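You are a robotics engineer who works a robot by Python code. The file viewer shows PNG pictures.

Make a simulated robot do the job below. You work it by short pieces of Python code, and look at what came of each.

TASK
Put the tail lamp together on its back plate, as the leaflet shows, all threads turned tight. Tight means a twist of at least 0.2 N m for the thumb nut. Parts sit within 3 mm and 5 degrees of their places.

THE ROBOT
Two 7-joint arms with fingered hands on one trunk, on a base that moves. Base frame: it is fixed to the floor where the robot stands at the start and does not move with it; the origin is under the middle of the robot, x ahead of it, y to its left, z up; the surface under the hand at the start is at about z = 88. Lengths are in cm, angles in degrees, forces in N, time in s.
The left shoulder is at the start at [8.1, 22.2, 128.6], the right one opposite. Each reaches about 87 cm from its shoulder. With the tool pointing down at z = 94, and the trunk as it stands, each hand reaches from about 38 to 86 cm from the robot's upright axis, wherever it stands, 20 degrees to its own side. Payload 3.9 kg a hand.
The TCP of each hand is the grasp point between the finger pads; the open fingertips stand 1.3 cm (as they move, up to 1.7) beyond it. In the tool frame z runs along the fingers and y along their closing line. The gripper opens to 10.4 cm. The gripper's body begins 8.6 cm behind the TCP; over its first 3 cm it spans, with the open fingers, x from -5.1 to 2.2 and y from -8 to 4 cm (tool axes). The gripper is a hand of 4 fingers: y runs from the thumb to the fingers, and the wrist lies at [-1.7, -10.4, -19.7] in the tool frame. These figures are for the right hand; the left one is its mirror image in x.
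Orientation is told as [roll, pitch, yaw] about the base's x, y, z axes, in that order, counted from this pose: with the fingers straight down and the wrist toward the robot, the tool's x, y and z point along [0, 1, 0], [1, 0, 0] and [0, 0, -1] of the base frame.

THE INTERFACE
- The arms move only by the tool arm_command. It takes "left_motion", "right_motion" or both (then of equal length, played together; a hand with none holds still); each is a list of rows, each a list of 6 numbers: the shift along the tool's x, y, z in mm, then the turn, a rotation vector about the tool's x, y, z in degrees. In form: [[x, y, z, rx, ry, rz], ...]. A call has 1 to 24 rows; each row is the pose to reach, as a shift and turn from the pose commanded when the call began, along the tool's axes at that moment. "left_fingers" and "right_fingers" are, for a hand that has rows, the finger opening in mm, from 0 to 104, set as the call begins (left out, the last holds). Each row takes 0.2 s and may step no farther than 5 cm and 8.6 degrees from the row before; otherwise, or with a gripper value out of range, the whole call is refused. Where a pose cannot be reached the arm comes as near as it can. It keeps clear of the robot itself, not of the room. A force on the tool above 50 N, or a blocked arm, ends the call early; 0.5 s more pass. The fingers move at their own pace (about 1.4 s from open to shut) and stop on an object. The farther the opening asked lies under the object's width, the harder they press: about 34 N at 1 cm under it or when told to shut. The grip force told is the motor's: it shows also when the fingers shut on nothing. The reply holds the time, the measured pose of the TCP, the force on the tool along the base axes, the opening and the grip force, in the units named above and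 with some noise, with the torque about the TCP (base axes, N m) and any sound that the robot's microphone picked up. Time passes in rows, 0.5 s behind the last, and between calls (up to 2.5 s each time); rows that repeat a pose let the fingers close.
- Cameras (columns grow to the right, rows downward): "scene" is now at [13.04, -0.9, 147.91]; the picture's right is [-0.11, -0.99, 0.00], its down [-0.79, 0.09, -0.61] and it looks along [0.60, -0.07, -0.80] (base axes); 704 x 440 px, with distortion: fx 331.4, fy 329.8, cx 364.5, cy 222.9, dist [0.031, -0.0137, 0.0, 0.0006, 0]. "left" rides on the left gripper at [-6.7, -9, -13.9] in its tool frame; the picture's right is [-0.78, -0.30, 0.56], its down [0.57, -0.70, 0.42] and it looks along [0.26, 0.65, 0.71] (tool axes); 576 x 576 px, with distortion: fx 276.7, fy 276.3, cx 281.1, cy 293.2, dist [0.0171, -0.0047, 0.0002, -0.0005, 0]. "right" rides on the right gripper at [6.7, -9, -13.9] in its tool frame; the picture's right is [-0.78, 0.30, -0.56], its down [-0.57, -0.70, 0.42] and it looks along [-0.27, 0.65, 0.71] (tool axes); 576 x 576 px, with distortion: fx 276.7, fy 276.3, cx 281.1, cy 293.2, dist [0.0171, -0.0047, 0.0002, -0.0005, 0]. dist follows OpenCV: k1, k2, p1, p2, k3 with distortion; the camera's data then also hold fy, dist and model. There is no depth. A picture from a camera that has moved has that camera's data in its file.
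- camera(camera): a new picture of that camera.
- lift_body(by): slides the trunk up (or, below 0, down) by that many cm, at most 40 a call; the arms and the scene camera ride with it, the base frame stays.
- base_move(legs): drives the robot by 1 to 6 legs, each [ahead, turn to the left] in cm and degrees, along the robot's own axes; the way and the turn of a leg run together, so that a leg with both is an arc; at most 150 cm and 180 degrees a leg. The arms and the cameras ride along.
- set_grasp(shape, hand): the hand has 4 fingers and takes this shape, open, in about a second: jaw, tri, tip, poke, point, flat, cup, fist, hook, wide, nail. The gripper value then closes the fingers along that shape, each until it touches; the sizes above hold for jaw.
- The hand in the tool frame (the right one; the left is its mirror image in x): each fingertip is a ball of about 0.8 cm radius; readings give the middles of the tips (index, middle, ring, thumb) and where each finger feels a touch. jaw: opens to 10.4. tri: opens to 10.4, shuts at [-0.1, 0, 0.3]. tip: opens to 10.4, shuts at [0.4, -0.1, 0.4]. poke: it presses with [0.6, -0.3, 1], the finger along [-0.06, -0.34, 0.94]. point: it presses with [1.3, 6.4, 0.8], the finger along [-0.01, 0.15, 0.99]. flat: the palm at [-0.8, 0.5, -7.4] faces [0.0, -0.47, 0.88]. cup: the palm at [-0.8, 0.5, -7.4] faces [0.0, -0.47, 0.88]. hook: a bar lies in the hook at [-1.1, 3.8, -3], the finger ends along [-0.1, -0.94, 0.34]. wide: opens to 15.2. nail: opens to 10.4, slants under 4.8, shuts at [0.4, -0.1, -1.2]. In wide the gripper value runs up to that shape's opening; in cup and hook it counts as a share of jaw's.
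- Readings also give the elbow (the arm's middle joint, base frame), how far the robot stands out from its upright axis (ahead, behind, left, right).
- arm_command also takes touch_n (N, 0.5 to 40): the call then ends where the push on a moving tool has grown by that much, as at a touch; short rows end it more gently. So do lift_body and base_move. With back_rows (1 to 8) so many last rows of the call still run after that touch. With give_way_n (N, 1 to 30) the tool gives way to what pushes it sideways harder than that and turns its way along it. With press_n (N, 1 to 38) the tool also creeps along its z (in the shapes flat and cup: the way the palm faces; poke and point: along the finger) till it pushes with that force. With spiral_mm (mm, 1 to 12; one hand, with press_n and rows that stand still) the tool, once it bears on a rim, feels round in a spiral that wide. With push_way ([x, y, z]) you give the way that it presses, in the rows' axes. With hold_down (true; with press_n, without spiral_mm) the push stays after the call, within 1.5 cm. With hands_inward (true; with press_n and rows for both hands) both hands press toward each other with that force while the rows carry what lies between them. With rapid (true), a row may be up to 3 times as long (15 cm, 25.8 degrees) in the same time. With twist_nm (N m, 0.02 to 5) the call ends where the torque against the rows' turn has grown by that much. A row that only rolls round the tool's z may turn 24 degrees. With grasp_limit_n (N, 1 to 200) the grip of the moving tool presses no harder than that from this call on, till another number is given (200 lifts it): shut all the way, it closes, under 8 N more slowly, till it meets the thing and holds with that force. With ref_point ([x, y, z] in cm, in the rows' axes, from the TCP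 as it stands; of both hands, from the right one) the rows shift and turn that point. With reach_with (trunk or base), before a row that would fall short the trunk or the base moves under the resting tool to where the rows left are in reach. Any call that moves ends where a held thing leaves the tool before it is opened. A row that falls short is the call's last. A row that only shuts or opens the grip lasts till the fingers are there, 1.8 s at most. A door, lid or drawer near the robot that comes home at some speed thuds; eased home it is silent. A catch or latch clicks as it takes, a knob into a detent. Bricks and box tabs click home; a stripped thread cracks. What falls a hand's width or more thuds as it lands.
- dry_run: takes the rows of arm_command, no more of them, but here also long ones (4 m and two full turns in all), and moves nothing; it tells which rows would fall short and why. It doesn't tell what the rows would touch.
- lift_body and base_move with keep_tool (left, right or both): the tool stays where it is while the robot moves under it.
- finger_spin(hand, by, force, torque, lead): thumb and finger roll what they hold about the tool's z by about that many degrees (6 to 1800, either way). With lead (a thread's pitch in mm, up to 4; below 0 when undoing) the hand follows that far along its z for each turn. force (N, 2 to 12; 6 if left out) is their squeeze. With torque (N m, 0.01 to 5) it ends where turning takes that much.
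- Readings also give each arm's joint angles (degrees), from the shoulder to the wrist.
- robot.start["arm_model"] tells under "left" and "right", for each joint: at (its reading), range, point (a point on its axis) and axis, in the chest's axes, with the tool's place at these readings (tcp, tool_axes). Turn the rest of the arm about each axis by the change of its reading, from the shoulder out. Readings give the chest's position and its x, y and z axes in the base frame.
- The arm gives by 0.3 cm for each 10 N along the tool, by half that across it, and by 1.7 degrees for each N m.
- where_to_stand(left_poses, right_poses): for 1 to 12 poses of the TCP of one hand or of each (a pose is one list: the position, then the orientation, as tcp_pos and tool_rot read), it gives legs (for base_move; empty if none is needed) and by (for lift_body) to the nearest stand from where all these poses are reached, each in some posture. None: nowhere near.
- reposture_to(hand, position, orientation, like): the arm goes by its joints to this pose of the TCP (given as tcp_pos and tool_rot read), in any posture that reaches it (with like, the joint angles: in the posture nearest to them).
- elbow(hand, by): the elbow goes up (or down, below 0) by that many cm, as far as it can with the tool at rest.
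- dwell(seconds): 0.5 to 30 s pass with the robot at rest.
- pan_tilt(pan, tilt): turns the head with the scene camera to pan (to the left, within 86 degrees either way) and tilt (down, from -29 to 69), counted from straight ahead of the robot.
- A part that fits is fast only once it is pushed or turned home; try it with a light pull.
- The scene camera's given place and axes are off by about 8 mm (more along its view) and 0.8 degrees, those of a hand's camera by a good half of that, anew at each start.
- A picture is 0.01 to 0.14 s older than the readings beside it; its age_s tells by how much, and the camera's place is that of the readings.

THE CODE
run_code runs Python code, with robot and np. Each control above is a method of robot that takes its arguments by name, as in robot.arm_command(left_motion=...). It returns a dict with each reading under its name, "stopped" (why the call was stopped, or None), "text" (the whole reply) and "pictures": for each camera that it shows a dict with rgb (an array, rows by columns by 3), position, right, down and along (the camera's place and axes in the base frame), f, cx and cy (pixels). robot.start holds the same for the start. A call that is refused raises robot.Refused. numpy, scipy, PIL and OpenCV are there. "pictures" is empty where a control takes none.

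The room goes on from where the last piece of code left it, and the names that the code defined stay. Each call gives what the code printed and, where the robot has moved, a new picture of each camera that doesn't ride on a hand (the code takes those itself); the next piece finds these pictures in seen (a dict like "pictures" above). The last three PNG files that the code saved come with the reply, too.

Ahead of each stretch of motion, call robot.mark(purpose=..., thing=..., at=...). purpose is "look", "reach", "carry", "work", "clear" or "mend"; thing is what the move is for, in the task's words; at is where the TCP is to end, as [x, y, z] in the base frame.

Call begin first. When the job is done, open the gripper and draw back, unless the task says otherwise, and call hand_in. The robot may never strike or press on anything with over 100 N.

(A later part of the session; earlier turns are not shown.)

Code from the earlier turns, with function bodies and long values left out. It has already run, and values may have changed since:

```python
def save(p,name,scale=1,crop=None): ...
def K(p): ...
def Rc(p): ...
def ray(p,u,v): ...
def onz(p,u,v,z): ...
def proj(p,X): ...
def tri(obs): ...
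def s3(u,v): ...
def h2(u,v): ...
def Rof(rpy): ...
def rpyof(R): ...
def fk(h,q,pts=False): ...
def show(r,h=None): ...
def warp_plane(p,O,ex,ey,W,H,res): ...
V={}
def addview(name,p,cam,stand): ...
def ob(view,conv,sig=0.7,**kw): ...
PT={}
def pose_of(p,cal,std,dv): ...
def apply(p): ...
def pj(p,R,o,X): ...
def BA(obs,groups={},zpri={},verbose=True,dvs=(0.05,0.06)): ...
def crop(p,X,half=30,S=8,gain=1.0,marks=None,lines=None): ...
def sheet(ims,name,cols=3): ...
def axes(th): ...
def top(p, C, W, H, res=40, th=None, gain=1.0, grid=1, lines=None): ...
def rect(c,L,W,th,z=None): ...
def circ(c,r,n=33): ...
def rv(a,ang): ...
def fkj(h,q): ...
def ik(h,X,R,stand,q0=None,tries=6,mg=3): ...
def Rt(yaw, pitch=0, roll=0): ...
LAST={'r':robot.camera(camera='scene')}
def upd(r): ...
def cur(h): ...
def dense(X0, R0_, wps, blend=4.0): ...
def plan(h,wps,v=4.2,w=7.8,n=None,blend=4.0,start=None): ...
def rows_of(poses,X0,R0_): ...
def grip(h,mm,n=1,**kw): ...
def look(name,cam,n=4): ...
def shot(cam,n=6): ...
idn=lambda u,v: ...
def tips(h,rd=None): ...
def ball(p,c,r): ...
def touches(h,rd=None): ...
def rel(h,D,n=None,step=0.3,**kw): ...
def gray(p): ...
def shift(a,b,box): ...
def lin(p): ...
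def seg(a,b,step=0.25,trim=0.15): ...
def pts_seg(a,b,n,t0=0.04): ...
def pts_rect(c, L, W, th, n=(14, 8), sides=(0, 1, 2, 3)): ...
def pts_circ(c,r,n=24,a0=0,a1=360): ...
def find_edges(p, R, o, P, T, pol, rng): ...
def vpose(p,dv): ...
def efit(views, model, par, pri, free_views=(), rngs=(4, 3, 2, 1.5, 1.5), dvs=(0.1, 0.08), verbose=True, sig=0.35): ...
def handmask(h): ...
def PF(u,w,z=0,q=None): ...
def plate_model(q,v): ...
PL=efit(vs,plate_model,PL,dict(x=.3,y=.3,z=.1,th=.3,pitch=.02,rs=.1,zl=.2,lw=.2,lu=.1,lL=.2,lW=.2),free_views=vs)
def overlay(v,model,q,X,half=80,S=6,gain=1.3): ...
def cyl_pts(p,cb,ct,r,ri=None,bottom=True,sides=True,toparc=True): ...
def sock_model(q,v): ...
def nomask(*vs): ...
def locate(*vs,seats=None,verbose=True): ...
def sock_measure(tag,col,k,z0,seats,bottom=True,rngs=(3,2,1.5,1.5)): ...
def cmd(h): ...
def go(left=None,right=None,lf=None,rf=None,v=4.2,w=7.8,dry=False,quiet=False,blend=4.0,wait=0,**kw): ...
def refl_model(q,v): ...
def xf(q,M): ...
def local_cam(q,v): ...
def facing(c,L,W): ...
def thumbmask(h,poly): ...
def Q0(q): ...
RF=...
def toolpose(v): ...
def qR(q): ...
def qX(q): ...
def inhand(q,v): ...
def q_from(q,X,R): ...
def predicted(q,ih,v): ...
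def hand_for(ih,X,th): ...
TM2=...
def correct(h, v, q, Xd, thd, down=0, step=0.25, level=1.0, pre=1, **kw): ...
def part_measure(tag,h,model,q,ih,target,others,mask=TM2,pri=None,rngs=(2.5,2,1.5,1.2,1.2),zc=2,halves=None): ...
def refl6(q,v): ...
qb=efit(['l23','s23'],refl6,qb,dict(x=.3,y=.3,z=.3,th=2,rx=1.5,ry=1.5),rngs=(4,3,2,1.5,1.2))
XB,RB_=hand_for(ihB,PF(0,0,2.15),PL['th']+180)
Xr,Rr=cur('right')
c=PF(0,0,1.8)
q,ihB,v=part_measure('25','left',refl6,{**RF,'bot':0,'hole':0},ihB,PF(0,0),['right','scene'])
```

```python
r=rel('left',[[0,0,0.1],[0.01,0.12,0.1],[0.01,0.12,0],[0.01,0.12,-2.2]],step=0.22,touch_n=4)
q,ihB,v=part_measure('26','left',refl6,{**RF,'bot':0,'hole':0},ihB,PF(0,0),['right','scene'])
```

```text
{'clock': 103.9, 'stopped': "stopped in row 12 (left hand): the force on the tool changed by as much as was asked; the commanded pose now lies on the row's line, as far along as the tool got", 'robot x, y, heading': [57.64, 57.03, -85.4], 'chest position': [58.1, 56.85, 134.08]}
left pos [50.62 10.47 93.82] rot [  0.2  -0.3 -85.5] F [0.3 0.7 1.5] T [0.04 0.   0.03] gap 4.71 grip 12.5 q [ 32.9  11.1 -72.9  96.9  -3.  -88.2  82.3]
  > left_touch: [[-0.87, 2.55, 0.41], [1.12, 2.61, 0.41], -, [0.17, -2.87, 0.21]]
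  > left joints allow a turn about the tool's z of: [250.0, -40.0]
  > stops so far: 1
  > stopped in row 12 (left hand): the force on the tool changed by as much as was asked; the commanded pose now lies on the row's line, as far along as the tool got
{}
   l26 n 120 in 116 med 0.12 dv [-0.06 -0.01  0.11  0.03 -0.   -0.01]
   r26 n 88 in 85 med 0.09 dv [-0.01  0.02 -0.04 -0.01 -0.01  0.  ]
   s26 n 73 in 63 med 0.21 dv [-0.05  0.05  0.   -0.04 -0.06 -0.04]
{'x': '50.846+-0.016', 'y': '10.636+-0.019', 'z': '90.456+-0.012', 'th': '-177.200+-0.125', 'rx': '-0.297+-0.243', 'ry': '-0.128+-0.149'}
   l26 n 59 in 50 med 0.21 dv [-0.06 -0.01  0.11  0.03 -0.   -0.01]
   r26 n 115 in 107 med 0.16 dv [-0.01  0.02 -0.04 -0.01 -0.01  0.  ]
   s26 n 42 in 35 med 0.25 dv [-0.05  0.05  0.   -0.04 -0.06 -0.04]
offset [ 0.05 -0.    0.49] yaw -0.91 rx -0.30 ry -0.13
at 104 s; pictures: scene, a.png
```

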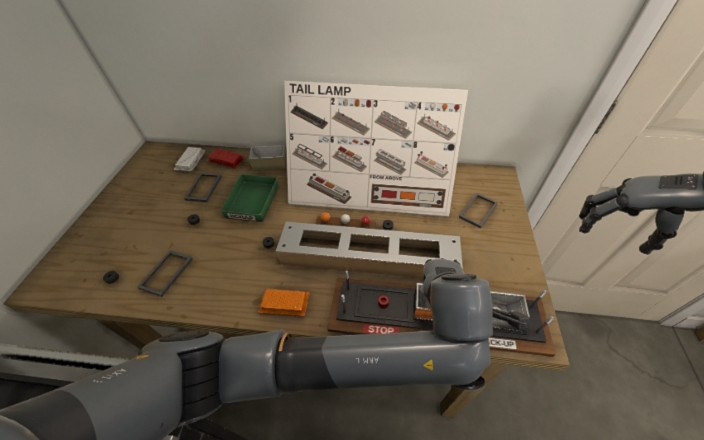

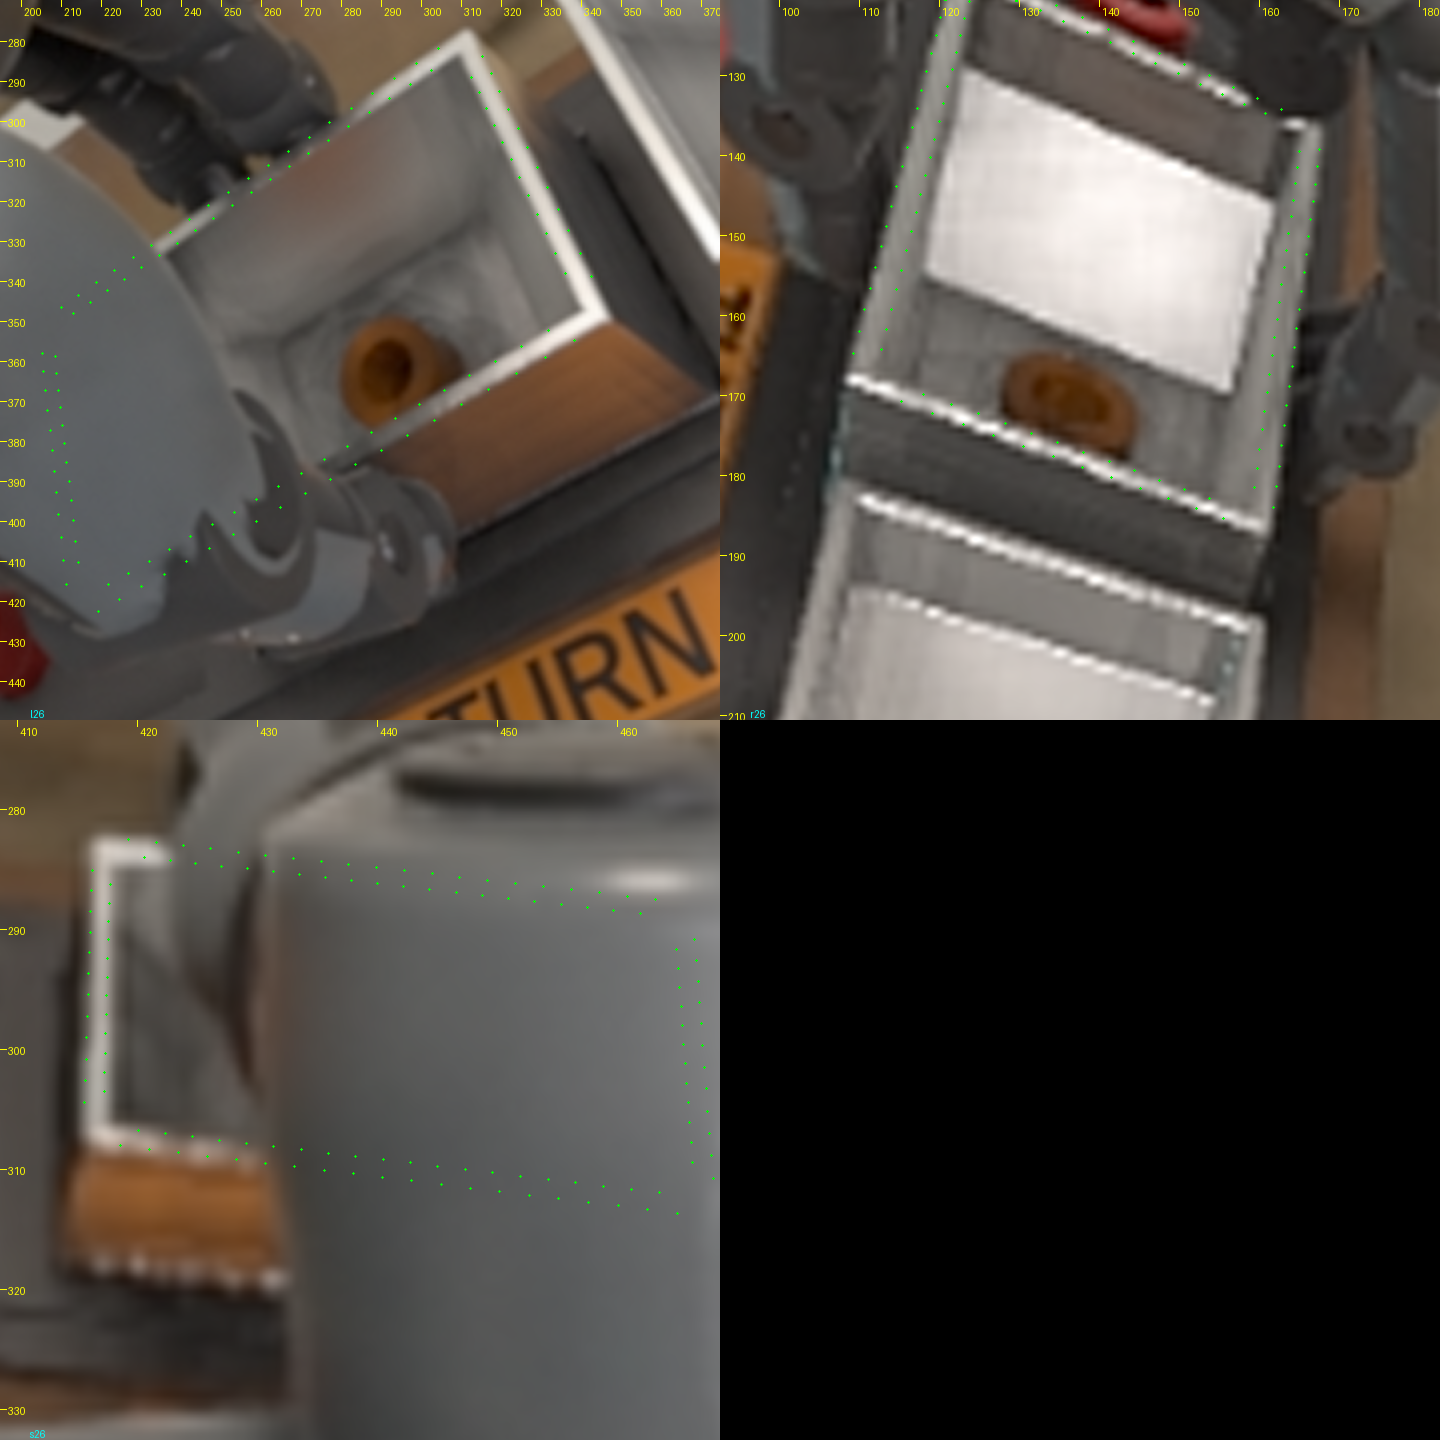

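```python
r=correct('left',v,q,PF(0,0,0.58)+[0.0,0,0],PL['th']+180-0.2,down=1.1,level=0,pre=2,step=0.2,touch_n=4)
q,ihB,v=part_measure('27','left',refl6,{**RF,'bot':0,'hole':0},ihB,PF(0,0),['right','scene'])
```

```text
{'clock': 105.7, 'stopped': "stopped in row 6 (left hand): the force on the tool changed by as much as was asked; the commanded pose now lies on the row's line, as far along as the tool got", 'robot x, y, heading': [57.64, 57.03, -85.4], 'chest position': [58.12, 56.87, 134.08]}
left pos [50.73 10.47 93.53] rot [  0.1  -0.4 -85. ] F [ 1.2 -0.2  1.9] T [ 0.05  0.03 -0.01] gap 4.76 grip 11.8 q [ 32.6  11.  -72.8  96.5  -3.3 -88.1  82.6]
  > left_touch: [[-0.9, 2.49, 0.42], [1.15, 2.6, 0.4], -, [0.08, -2.87, 0.34]]
  > left joints allow a turn about the tool's z of: [250.0, -40.0]
  > stops so far: 1
  > stopped in row 6 (left hand): the force on the tool changed by as much as was asked; the commanded pose now lies on the row's line, as far along as the tool got
{}
   l27 n 118 in 114 med 0.14 dv [-0.03 -0.04  0.02 -0.02 -0.02 -0.06]
   r27 n 87 in 84 med 0.09 dv [-0.01  0.01 -0.03 -0.01 -0.01  0.01]
   s27 n 80 in 64 med 0.20 dv [-0.06  0.05 -0.   -0.04 -0.07 -0.06]
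{'x': '50.784+-0.017', 'y': '10.603+-0.020', 'z': '90.271+-0.013', 'th': '-175.446+-0.128', 'rx': '-0.706+-0.250', 'ry': '2.022+-0.153'}
   l27 n 59 in 50 med 0.23 dv [-0.03 -0.04  0.02 -0.02 -0.02 -0.06]
   r27 n 116 in 107 med 0.21 dv [-0.01  0.01 -0.03 -0.01 -0.01  0.01]
   s27 n 50 in 46 med 0.18 dv [-0.06  0.05 -0.   -0.04 -0.07 -0.06]
offset [-0.01 -0.04  0.3 ] yaw 0.84 rx -0.71 ry 2.02
at 106 s; pictures: scene, a.png
```

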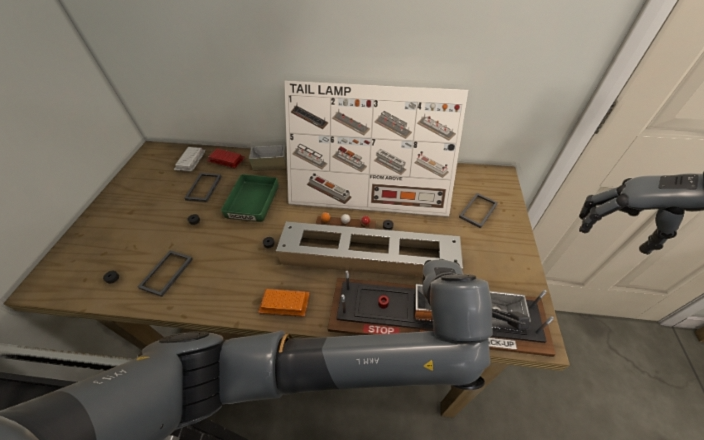

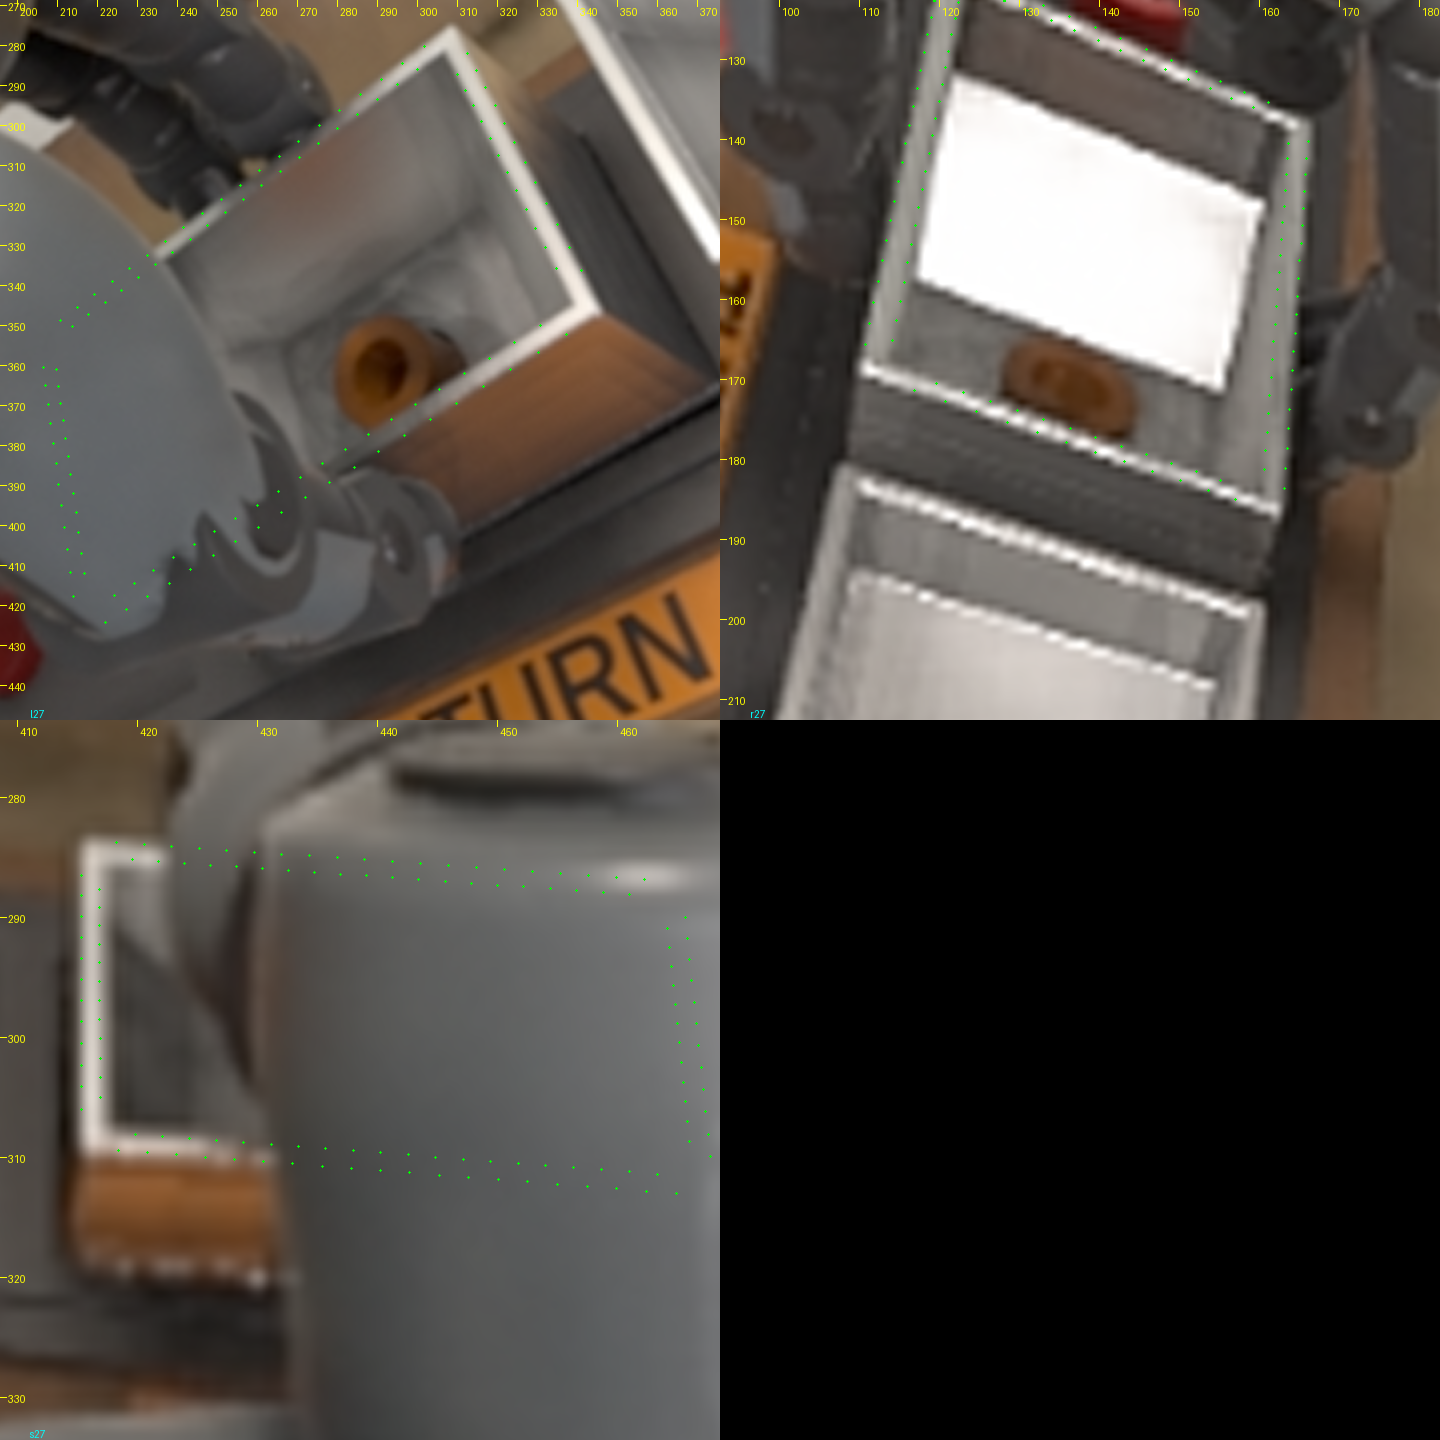

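```python
robot.mark(purpose='mend',thing='reflector',at=[50.7,10.5,93.4])
r=correct('left',v,q,qX(q)+[0.02,0.03,0.25],q['th']-0.6,down=0,level=0,pre=2)
q,ihB,v=part_measure('28','left',refl6,{**RF,'bot':0,'hole':0},ihB,PF(0,0),['right','scene'])
sheet([top(V[w],PF(0,0,0.3),14,9,100,gain=1.8,grid=1) for w in ('l27','l28')],'b.png',1)
```

```text
{'clock': 106.2, 'stopped': None, 'robot x, y, heading': [57.64, 57.03, -85.4], 'chest position': [58.08, 56.83, 134.08]}
left pos [50.7  10.4  93.84] rot [  0.2  -0.7 -85.5] F [-0.4  1.  -1. ] T [ 0.03  0.01 -0.02] gap 4.76 grip 11.5 q [ 32.7  11.2 -73.   97.   -3.6 -88.1  82.3]
  > left_touch: [[-0.99, 2.5, 0.4], [1.1, 2.5, 0.44], -, [0.03, -2.94, 0.3]]
  > left joints allow a turn about the tool's z of: [250.0, -40.0]
  > stops so far: 1
{}
   l28 n 118 in 113 med 0.11 dv [-0.06 -0.1  -0.    0.03 -0.01 -0.01]
   r28 n 87 in 85 med 0.08 dv [-0.01  0.02 -0.04 -0.01 -0.01  0.  ]
   s28 n 82 in 61 med 0.22 dv [-0.05  0.06  0.   -0.05 -0.07 -0.07]
{'x': '50.790+-0.016', 'y': '10.584+-0.020', 'z': '90.444+-0.012', 'th': '-176.007+-0.126', 'rx': '-0.984+-0.245', 'ry': '0.185+-0.143'}
   l28 n 60 in 53 med 0.27 dv [-0.06 -0.1  -0.    0.03 -0.01 -0.01]
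   r28 n 116 in 109 med 0.12 dv [-0.01  0.02 -0.04 -0.01 -0.01  0.  ]
   s28 n 53 in 46 med 0.26 dv [-0.05  0.06  0.   -0.05 -0.07 -0.07]
offset [-0.   -0.06  0.48] yaw 0.28 rx -0.98 ry 0.19
at 106 s; pictures: scene, a.png, b.png
```

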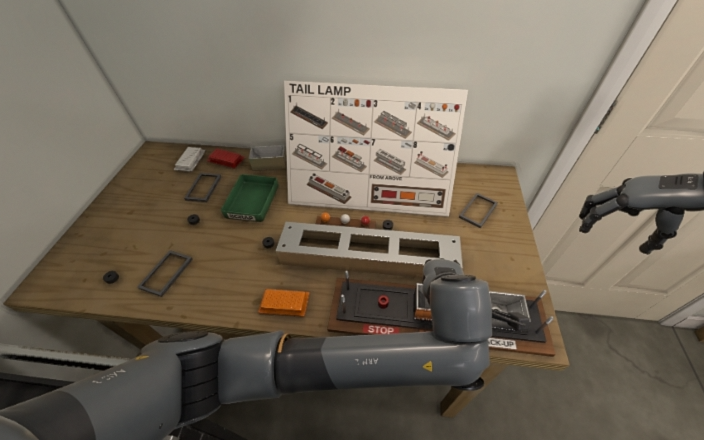

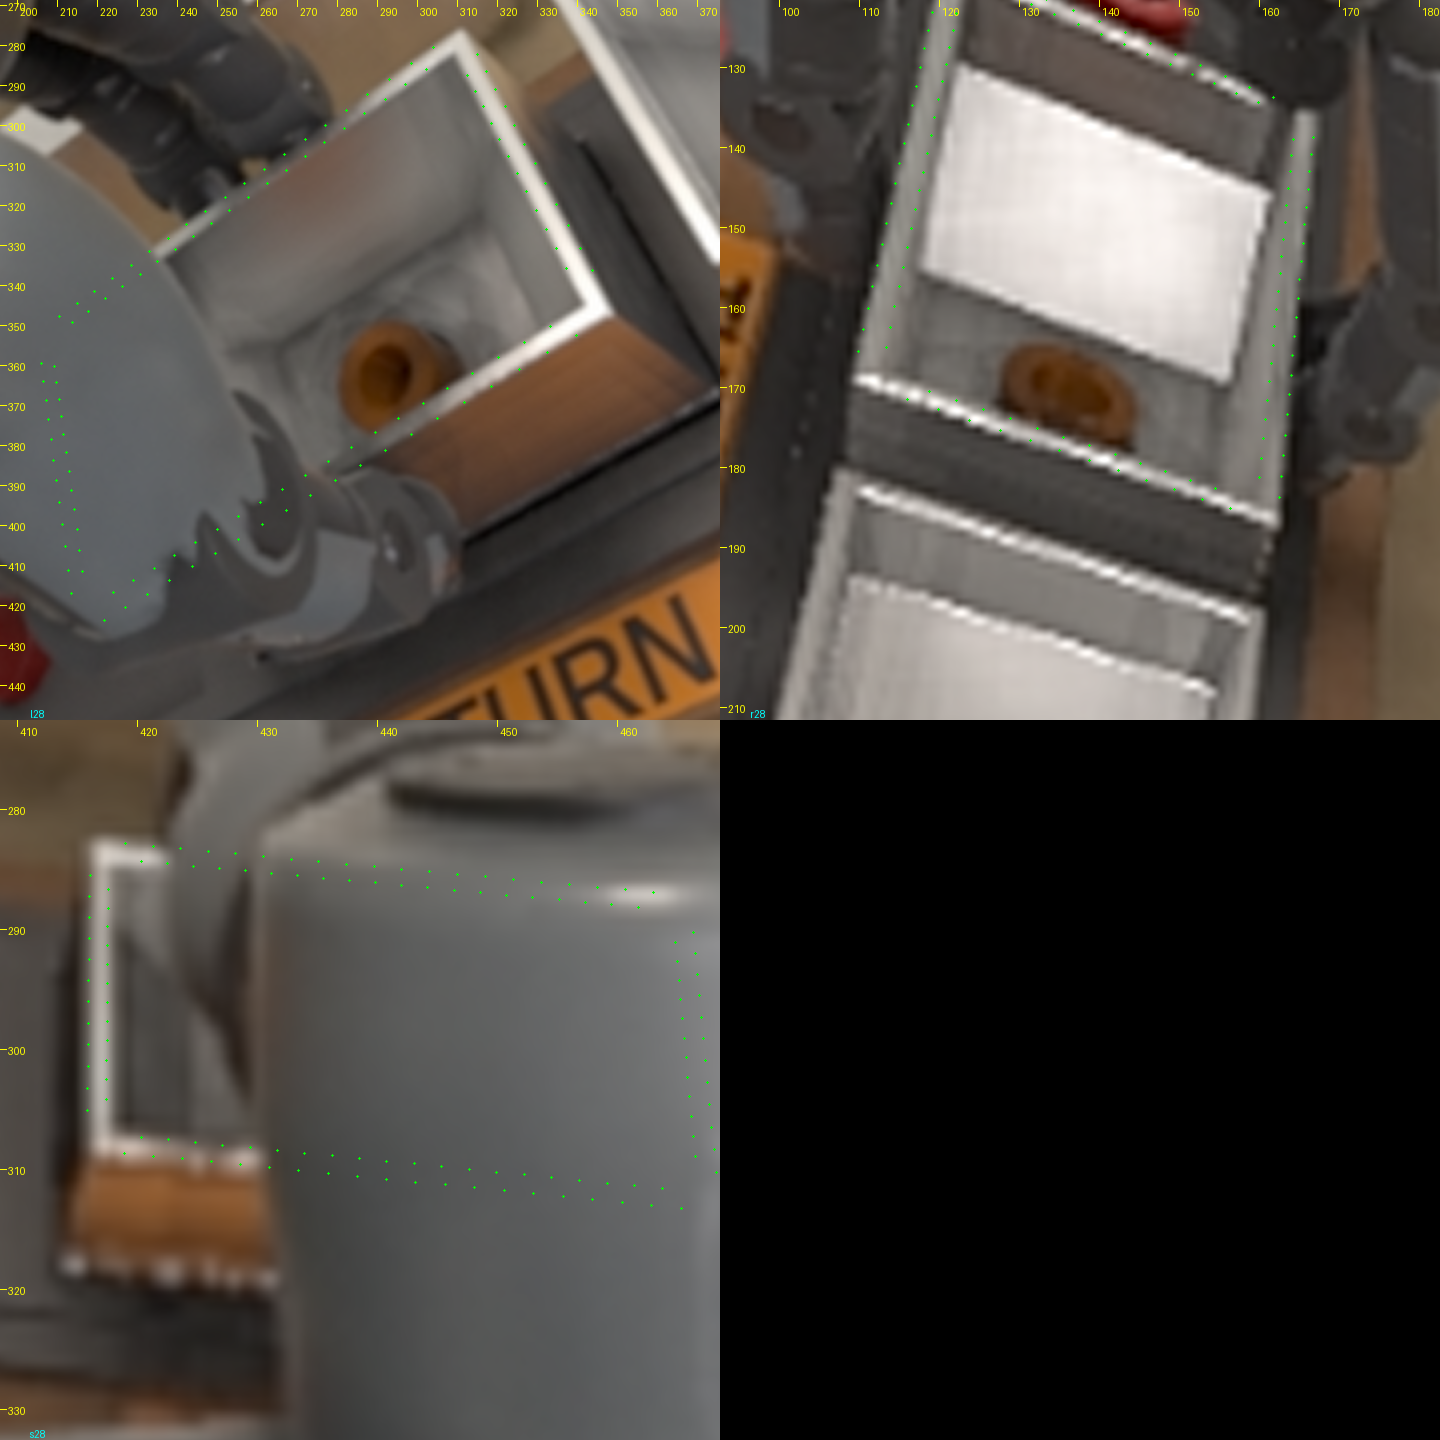

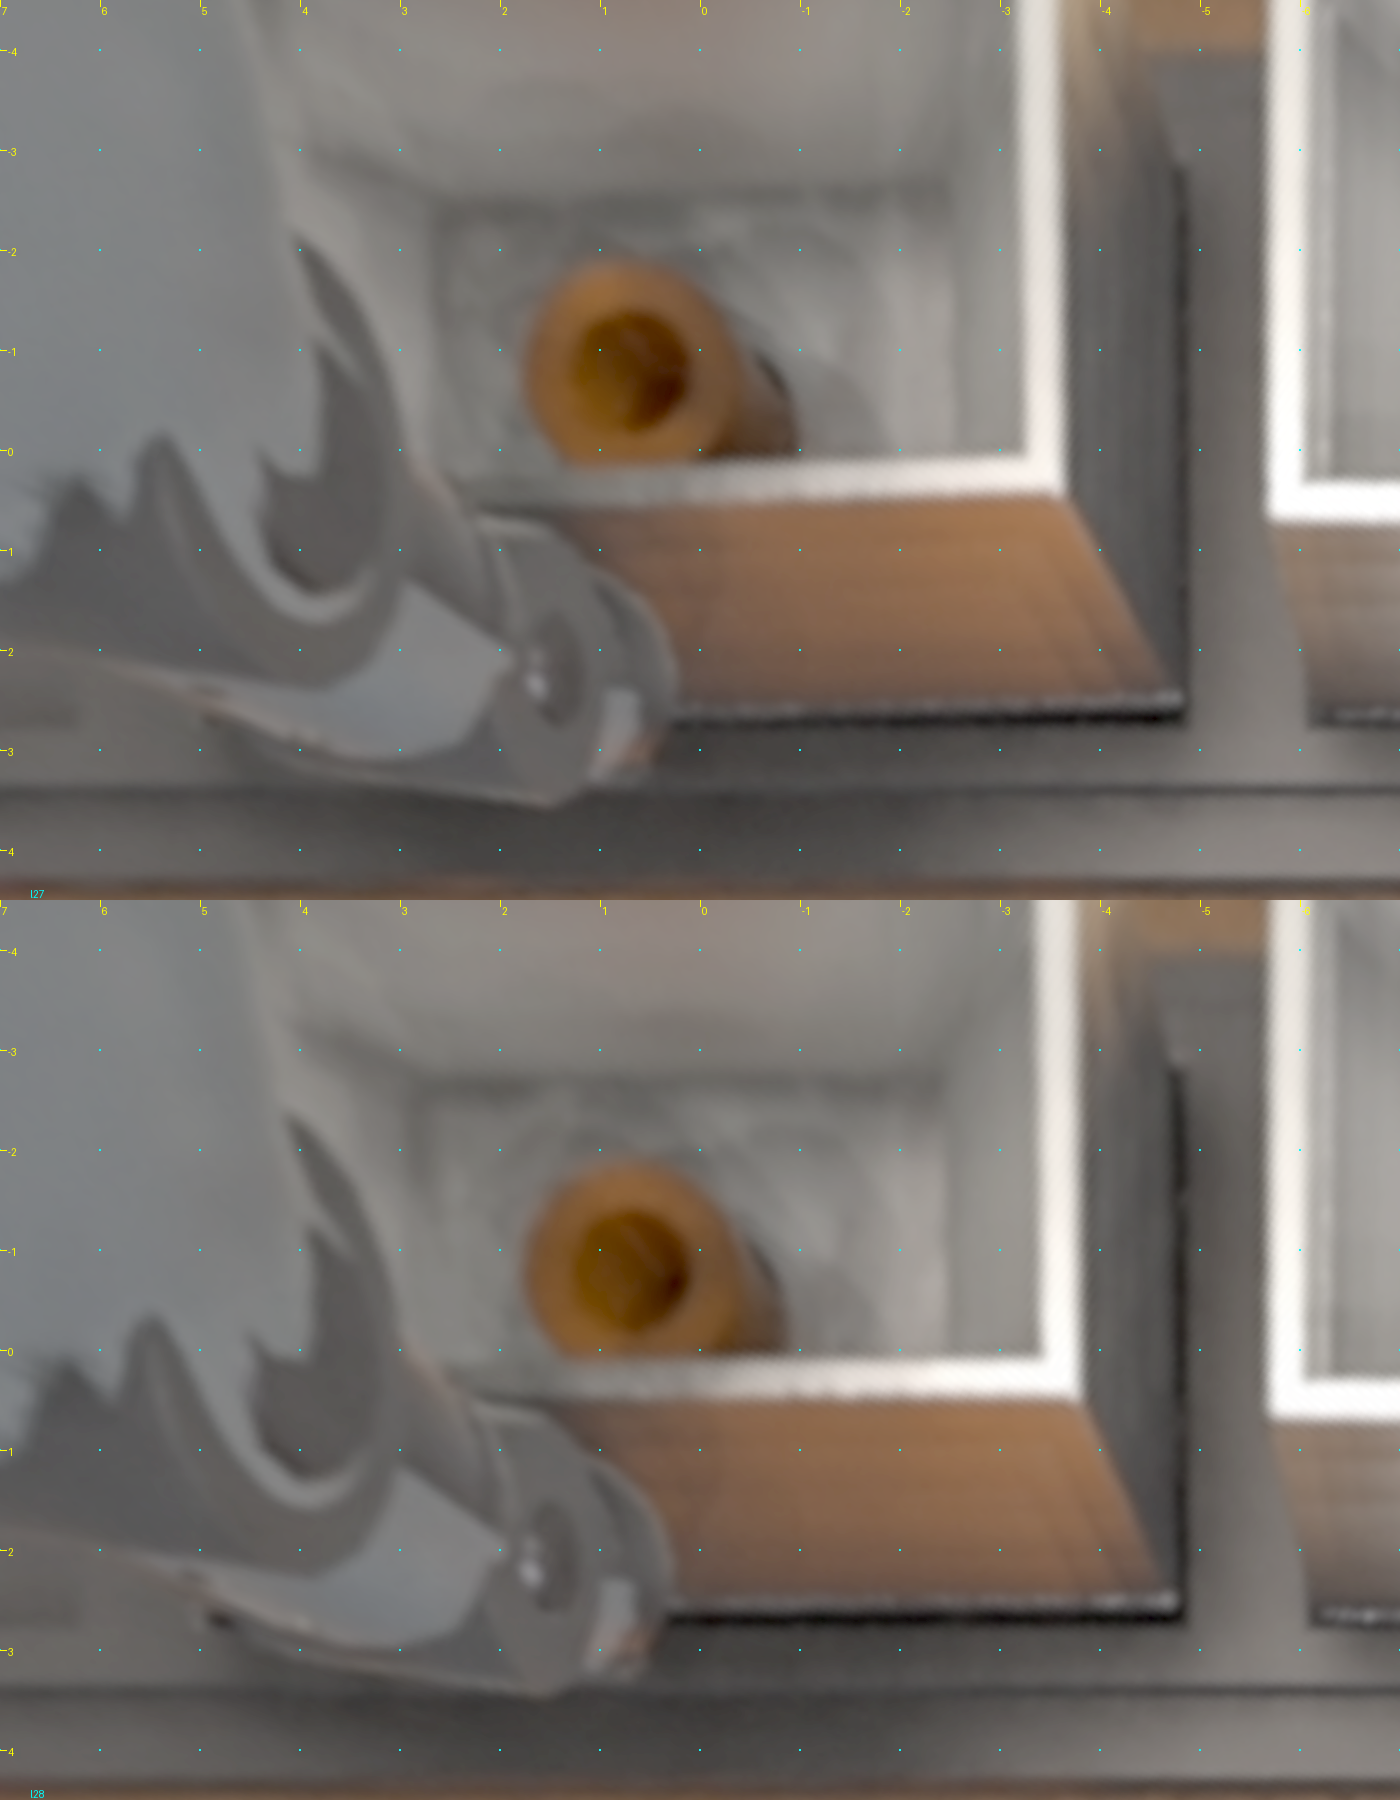

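```python
robot.mark(purpose='work',thing='reflector',at=[50.7,10.5,93.4])
r=correct('left',v,q,qX(q)+[0.0,0.08,0.0],q['th']-0.15,down=1.0,level=0,pre=2,step=0.2,touch_n=5)
q,ihB,v=part_measure('29','left',refl6,{**RF,'bot':0,'hole':0},ihB,PF(0,0),['right','scene'])
sheet([top(V[w],PF(-3,0,0.3),14,9,100,gain=1.8,grid=1) for w in ('l29',)],'b.png',1)
```

```text
{'clock': 108.1, 'stopped': "stopped in row 7 (left hand): the force on the tool changed by as much as was asked; the commanded pose now lies on the row's line, as far along as the tool got", 'robot x, y, heading': [57.64, 57.03, -85.4], 'chest position': [58.1, 56.82, 134.08]}
left pos [50.6  10.46 93.43] rot [  0.2  -0.6 -85.5] F [ 0.6 -0.3  1.3] T [ 0.03 -0.02 -0.01] gap 4.77 grip 11.6 q [ 32.4  11.  -73.2  96.4  -4.  -87.6  82.5]
  > left_touch: [[-1.01, 2.45, 0.43], [1.15, 2.62, 0.36], -, [-0.04, -2.75, 0.32]]
  > left joints allow a turn about the tool's z of: [250.0, -40.0]
  > stops so far: 1
  > stopped in row 7 (left hand): the force on the tool changed by as much as was asked; the commanded pose now lies on the row's line, as far along as the tool got
{}
   l29 n 120 in 117 med 0.10 dv [-0.03 -0.05  0.1   0.   -0.02 -0.05]
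   r29 n 84 in 84 med 0.08 dv [-0.    0.02 -0.05 -0.01 -0.01  0.01]
   s29 n 85 in 70 med 0.28 dv [-0.05  0.04  0.01 -0.03 -0.05  0.  ]
{'x': '50.760+-0.016', 'y': '10.659+-0.019', 'z': '90.081+-0.012', 'th': '-176.112+-0.126', 'rx': '-0.626+-0.233', 'ry': '-0.120+-0.148'}
   l29 n 60 in 53 med 0.25 dv [-0.03 -0.05  0.1   0.   -0.02 -0.05]
   r29 n 116 in 106 med 0.15 dv [-0.    0.02 -0.05 -0.01 -0.01  0.01]
   s29 n 53 in 41 med 0.14 dv [-0.05  0.04  0.01 -0.03 -0.05  0.  ]
offset [-0.03  0.02  0.11] yaw 0.18 rx -0.63 ry -0.12
at 108 s; pictures: scene, a.png, b.png
```

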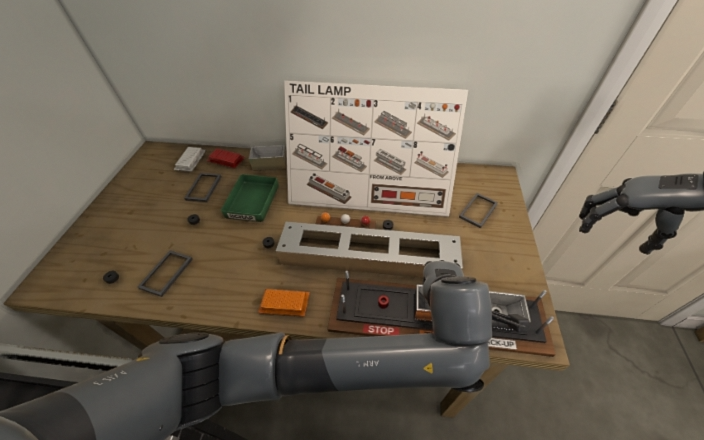

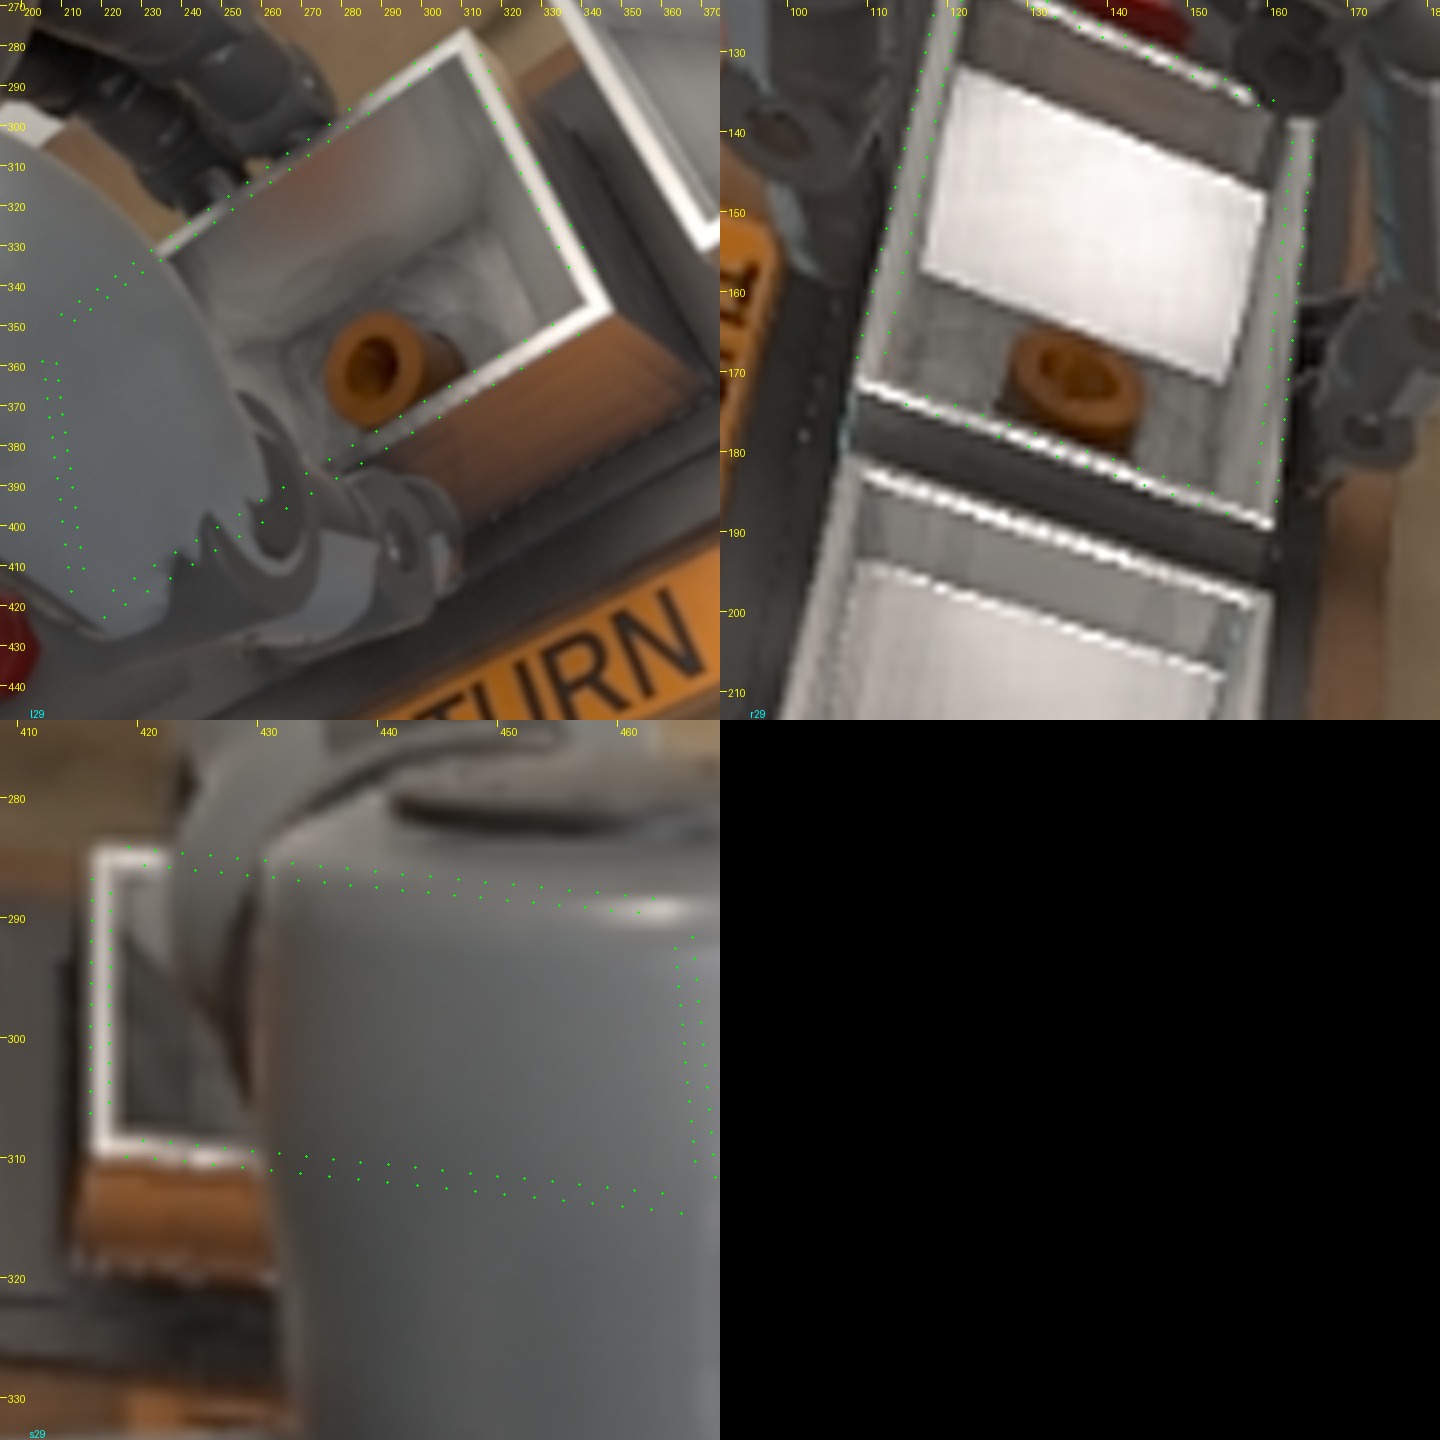

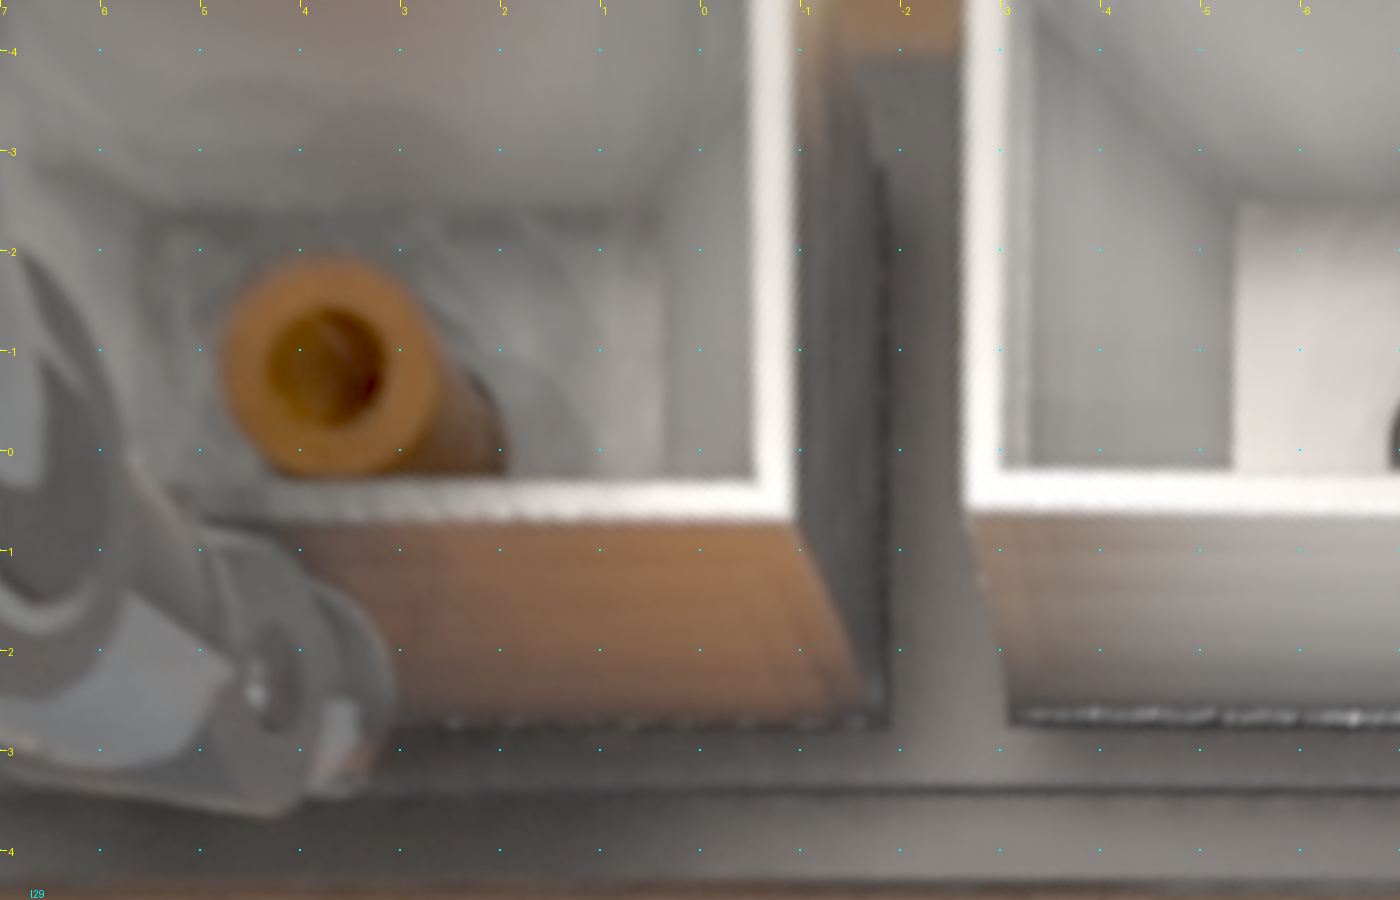

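```python
RF.update(H=4.55)
RC=Q0({**RF,'x':101.6,'y':-28.8,'z':87.97,'th':13.3,'bot':1,'hole':0,'rx':0,'ry':0})
RC=efit(['ps5','s24','pl5','l18','l11','pl'],refl6,RC,dict(x=.5,y=.5,th=3),rngs=(4,3,2,1.5,1.2))
sheet([overlay(v,refl6,RC,qX(RC)+[0,0,2],40,6) for v in ('s24','pl5','l18','l11','pl','r16')],'a.png',3)
print('wall corner line',tri([(V['ps5'],*h2(291,283)),(V['l11'],*h2(265,463)),(V['pl'],*h2(829,47))]))
E0,E1=PT['lBL'],PT['lTL']
def dseg(P,A,B):
    t=np.clip((P-A)@(B-A)/((B-A)@(B-A)),0,1);return np.linalg.norm(P-A-t*(B-A))
for pit,rol in ((0,0),(8,12),(10,15),(15,15)):
    R=Rt(RC['th']-90,pit,rol);T=np.array([RC['x']+1,RC['y']+.23,91.5])
    print(pit,rol,[round(dseg(T+R@np.array(c),E0,E1),1) for c in ([-7.2,-9.2,-14.3],[-8,-11,-19],[1.7,-10.4,-19.7],[-2,0,-10])],[ik('left',T,R,(59,y,-85.4,134.2),tries=2)[0].round(2) for y in (46,44)])
for X,R in (([61.8,11.3,100],Rt(-86.3,10,15)),([61.8,11.3,100],Rt(-86.3)),([61.8,11.3,100],Rt(-176.3)),([39.8,10,98],Rt(-176.3)),([39.8,10,98],Rt(-86.3))):
    b=ik('left',X,R,(59,44,-85.4,134.2),q0=LAST['r']['left_joint angles']);print(b[0].round(2),b[1],b[2][3])
```

```text
{'x': '101.103+-0.011', 'y': '-28.685+-0.015', 'th': '15.417+-0.278'}
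   ps5 n 118 in 76 med 0.45 dv [-0.04  0.02  0.04 -0.01 -0.03  0.05]
   s24 n 113 in 68 med 0.47 dv [-0.06  0.03  0.01 -0.02 -0.05  0.02]
   pl5 n 80 in 52 med 0.47 dv [-0.01 -0.01 -0.02  0.01 -0.    0.01]
   l18 n 77 in 63 med 0.31 dv [ 0.11 -0.05  0.09 -0.02  0.04  0.04]
   l11 n 88 in 33 med 0.82 dv None
   pl n 68 in 35 med 0.54 dv [ 0.08  0.    0.02 -0.    0.02 -0.01]
wall corner line (array([143.96, -32.46,  88.02]), [array([ 0.3, -0.4]), array([0.4, 0.4]), array([-0.4,  0.1])])
0 0 [np.float64(2.4), np.float64(5.5), np.float64(12.3), np.float64(11.3)] [np.float64(0.34), np.float64(0.01)]
8 12 [np.float64(5.8), np.float64(9.1), np.float64(16.1), np.float64(11.9)] [np.float64(0.01), np.float64(0.0)]
10 15 [np.float64(6.6), np.float64(10.1), np.float64(16.9), np.float64(12.1)] [np.float64(0.02), np.float64(0.0)]
15 15 [np.float64(6.8), np.float64(10.5), np.float64(17.0), np.float64(11.7)] [np.float64(0.01), np.float64(0.01)]
0.0 [ 10.67  45.57 -80.42 138.42 -29.7  -78.26  93.75] [100.62  34.49 112.44]
0.0 [  18.09   32.37  -78.18  135.72  -13.69 -102.13   81.26] [ 95.07  29.74 109.86]
0.01 [ 52.7   63.1  -83.52 140.05  57.26 -41.73   0.04] [104.82  21.09 127.9 ]
0.02 [ 58.36  17.26 -84.82 108.57  47.52 -51.08  15.68] [ 85.24  12.51 120.01]
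0.0 [  31.03   -8.79  -83.83   93.23   -8.56 -103.93   89.86] [ 74.42  24.12 109.9 ]
at 108 s; pictures: a.png
```

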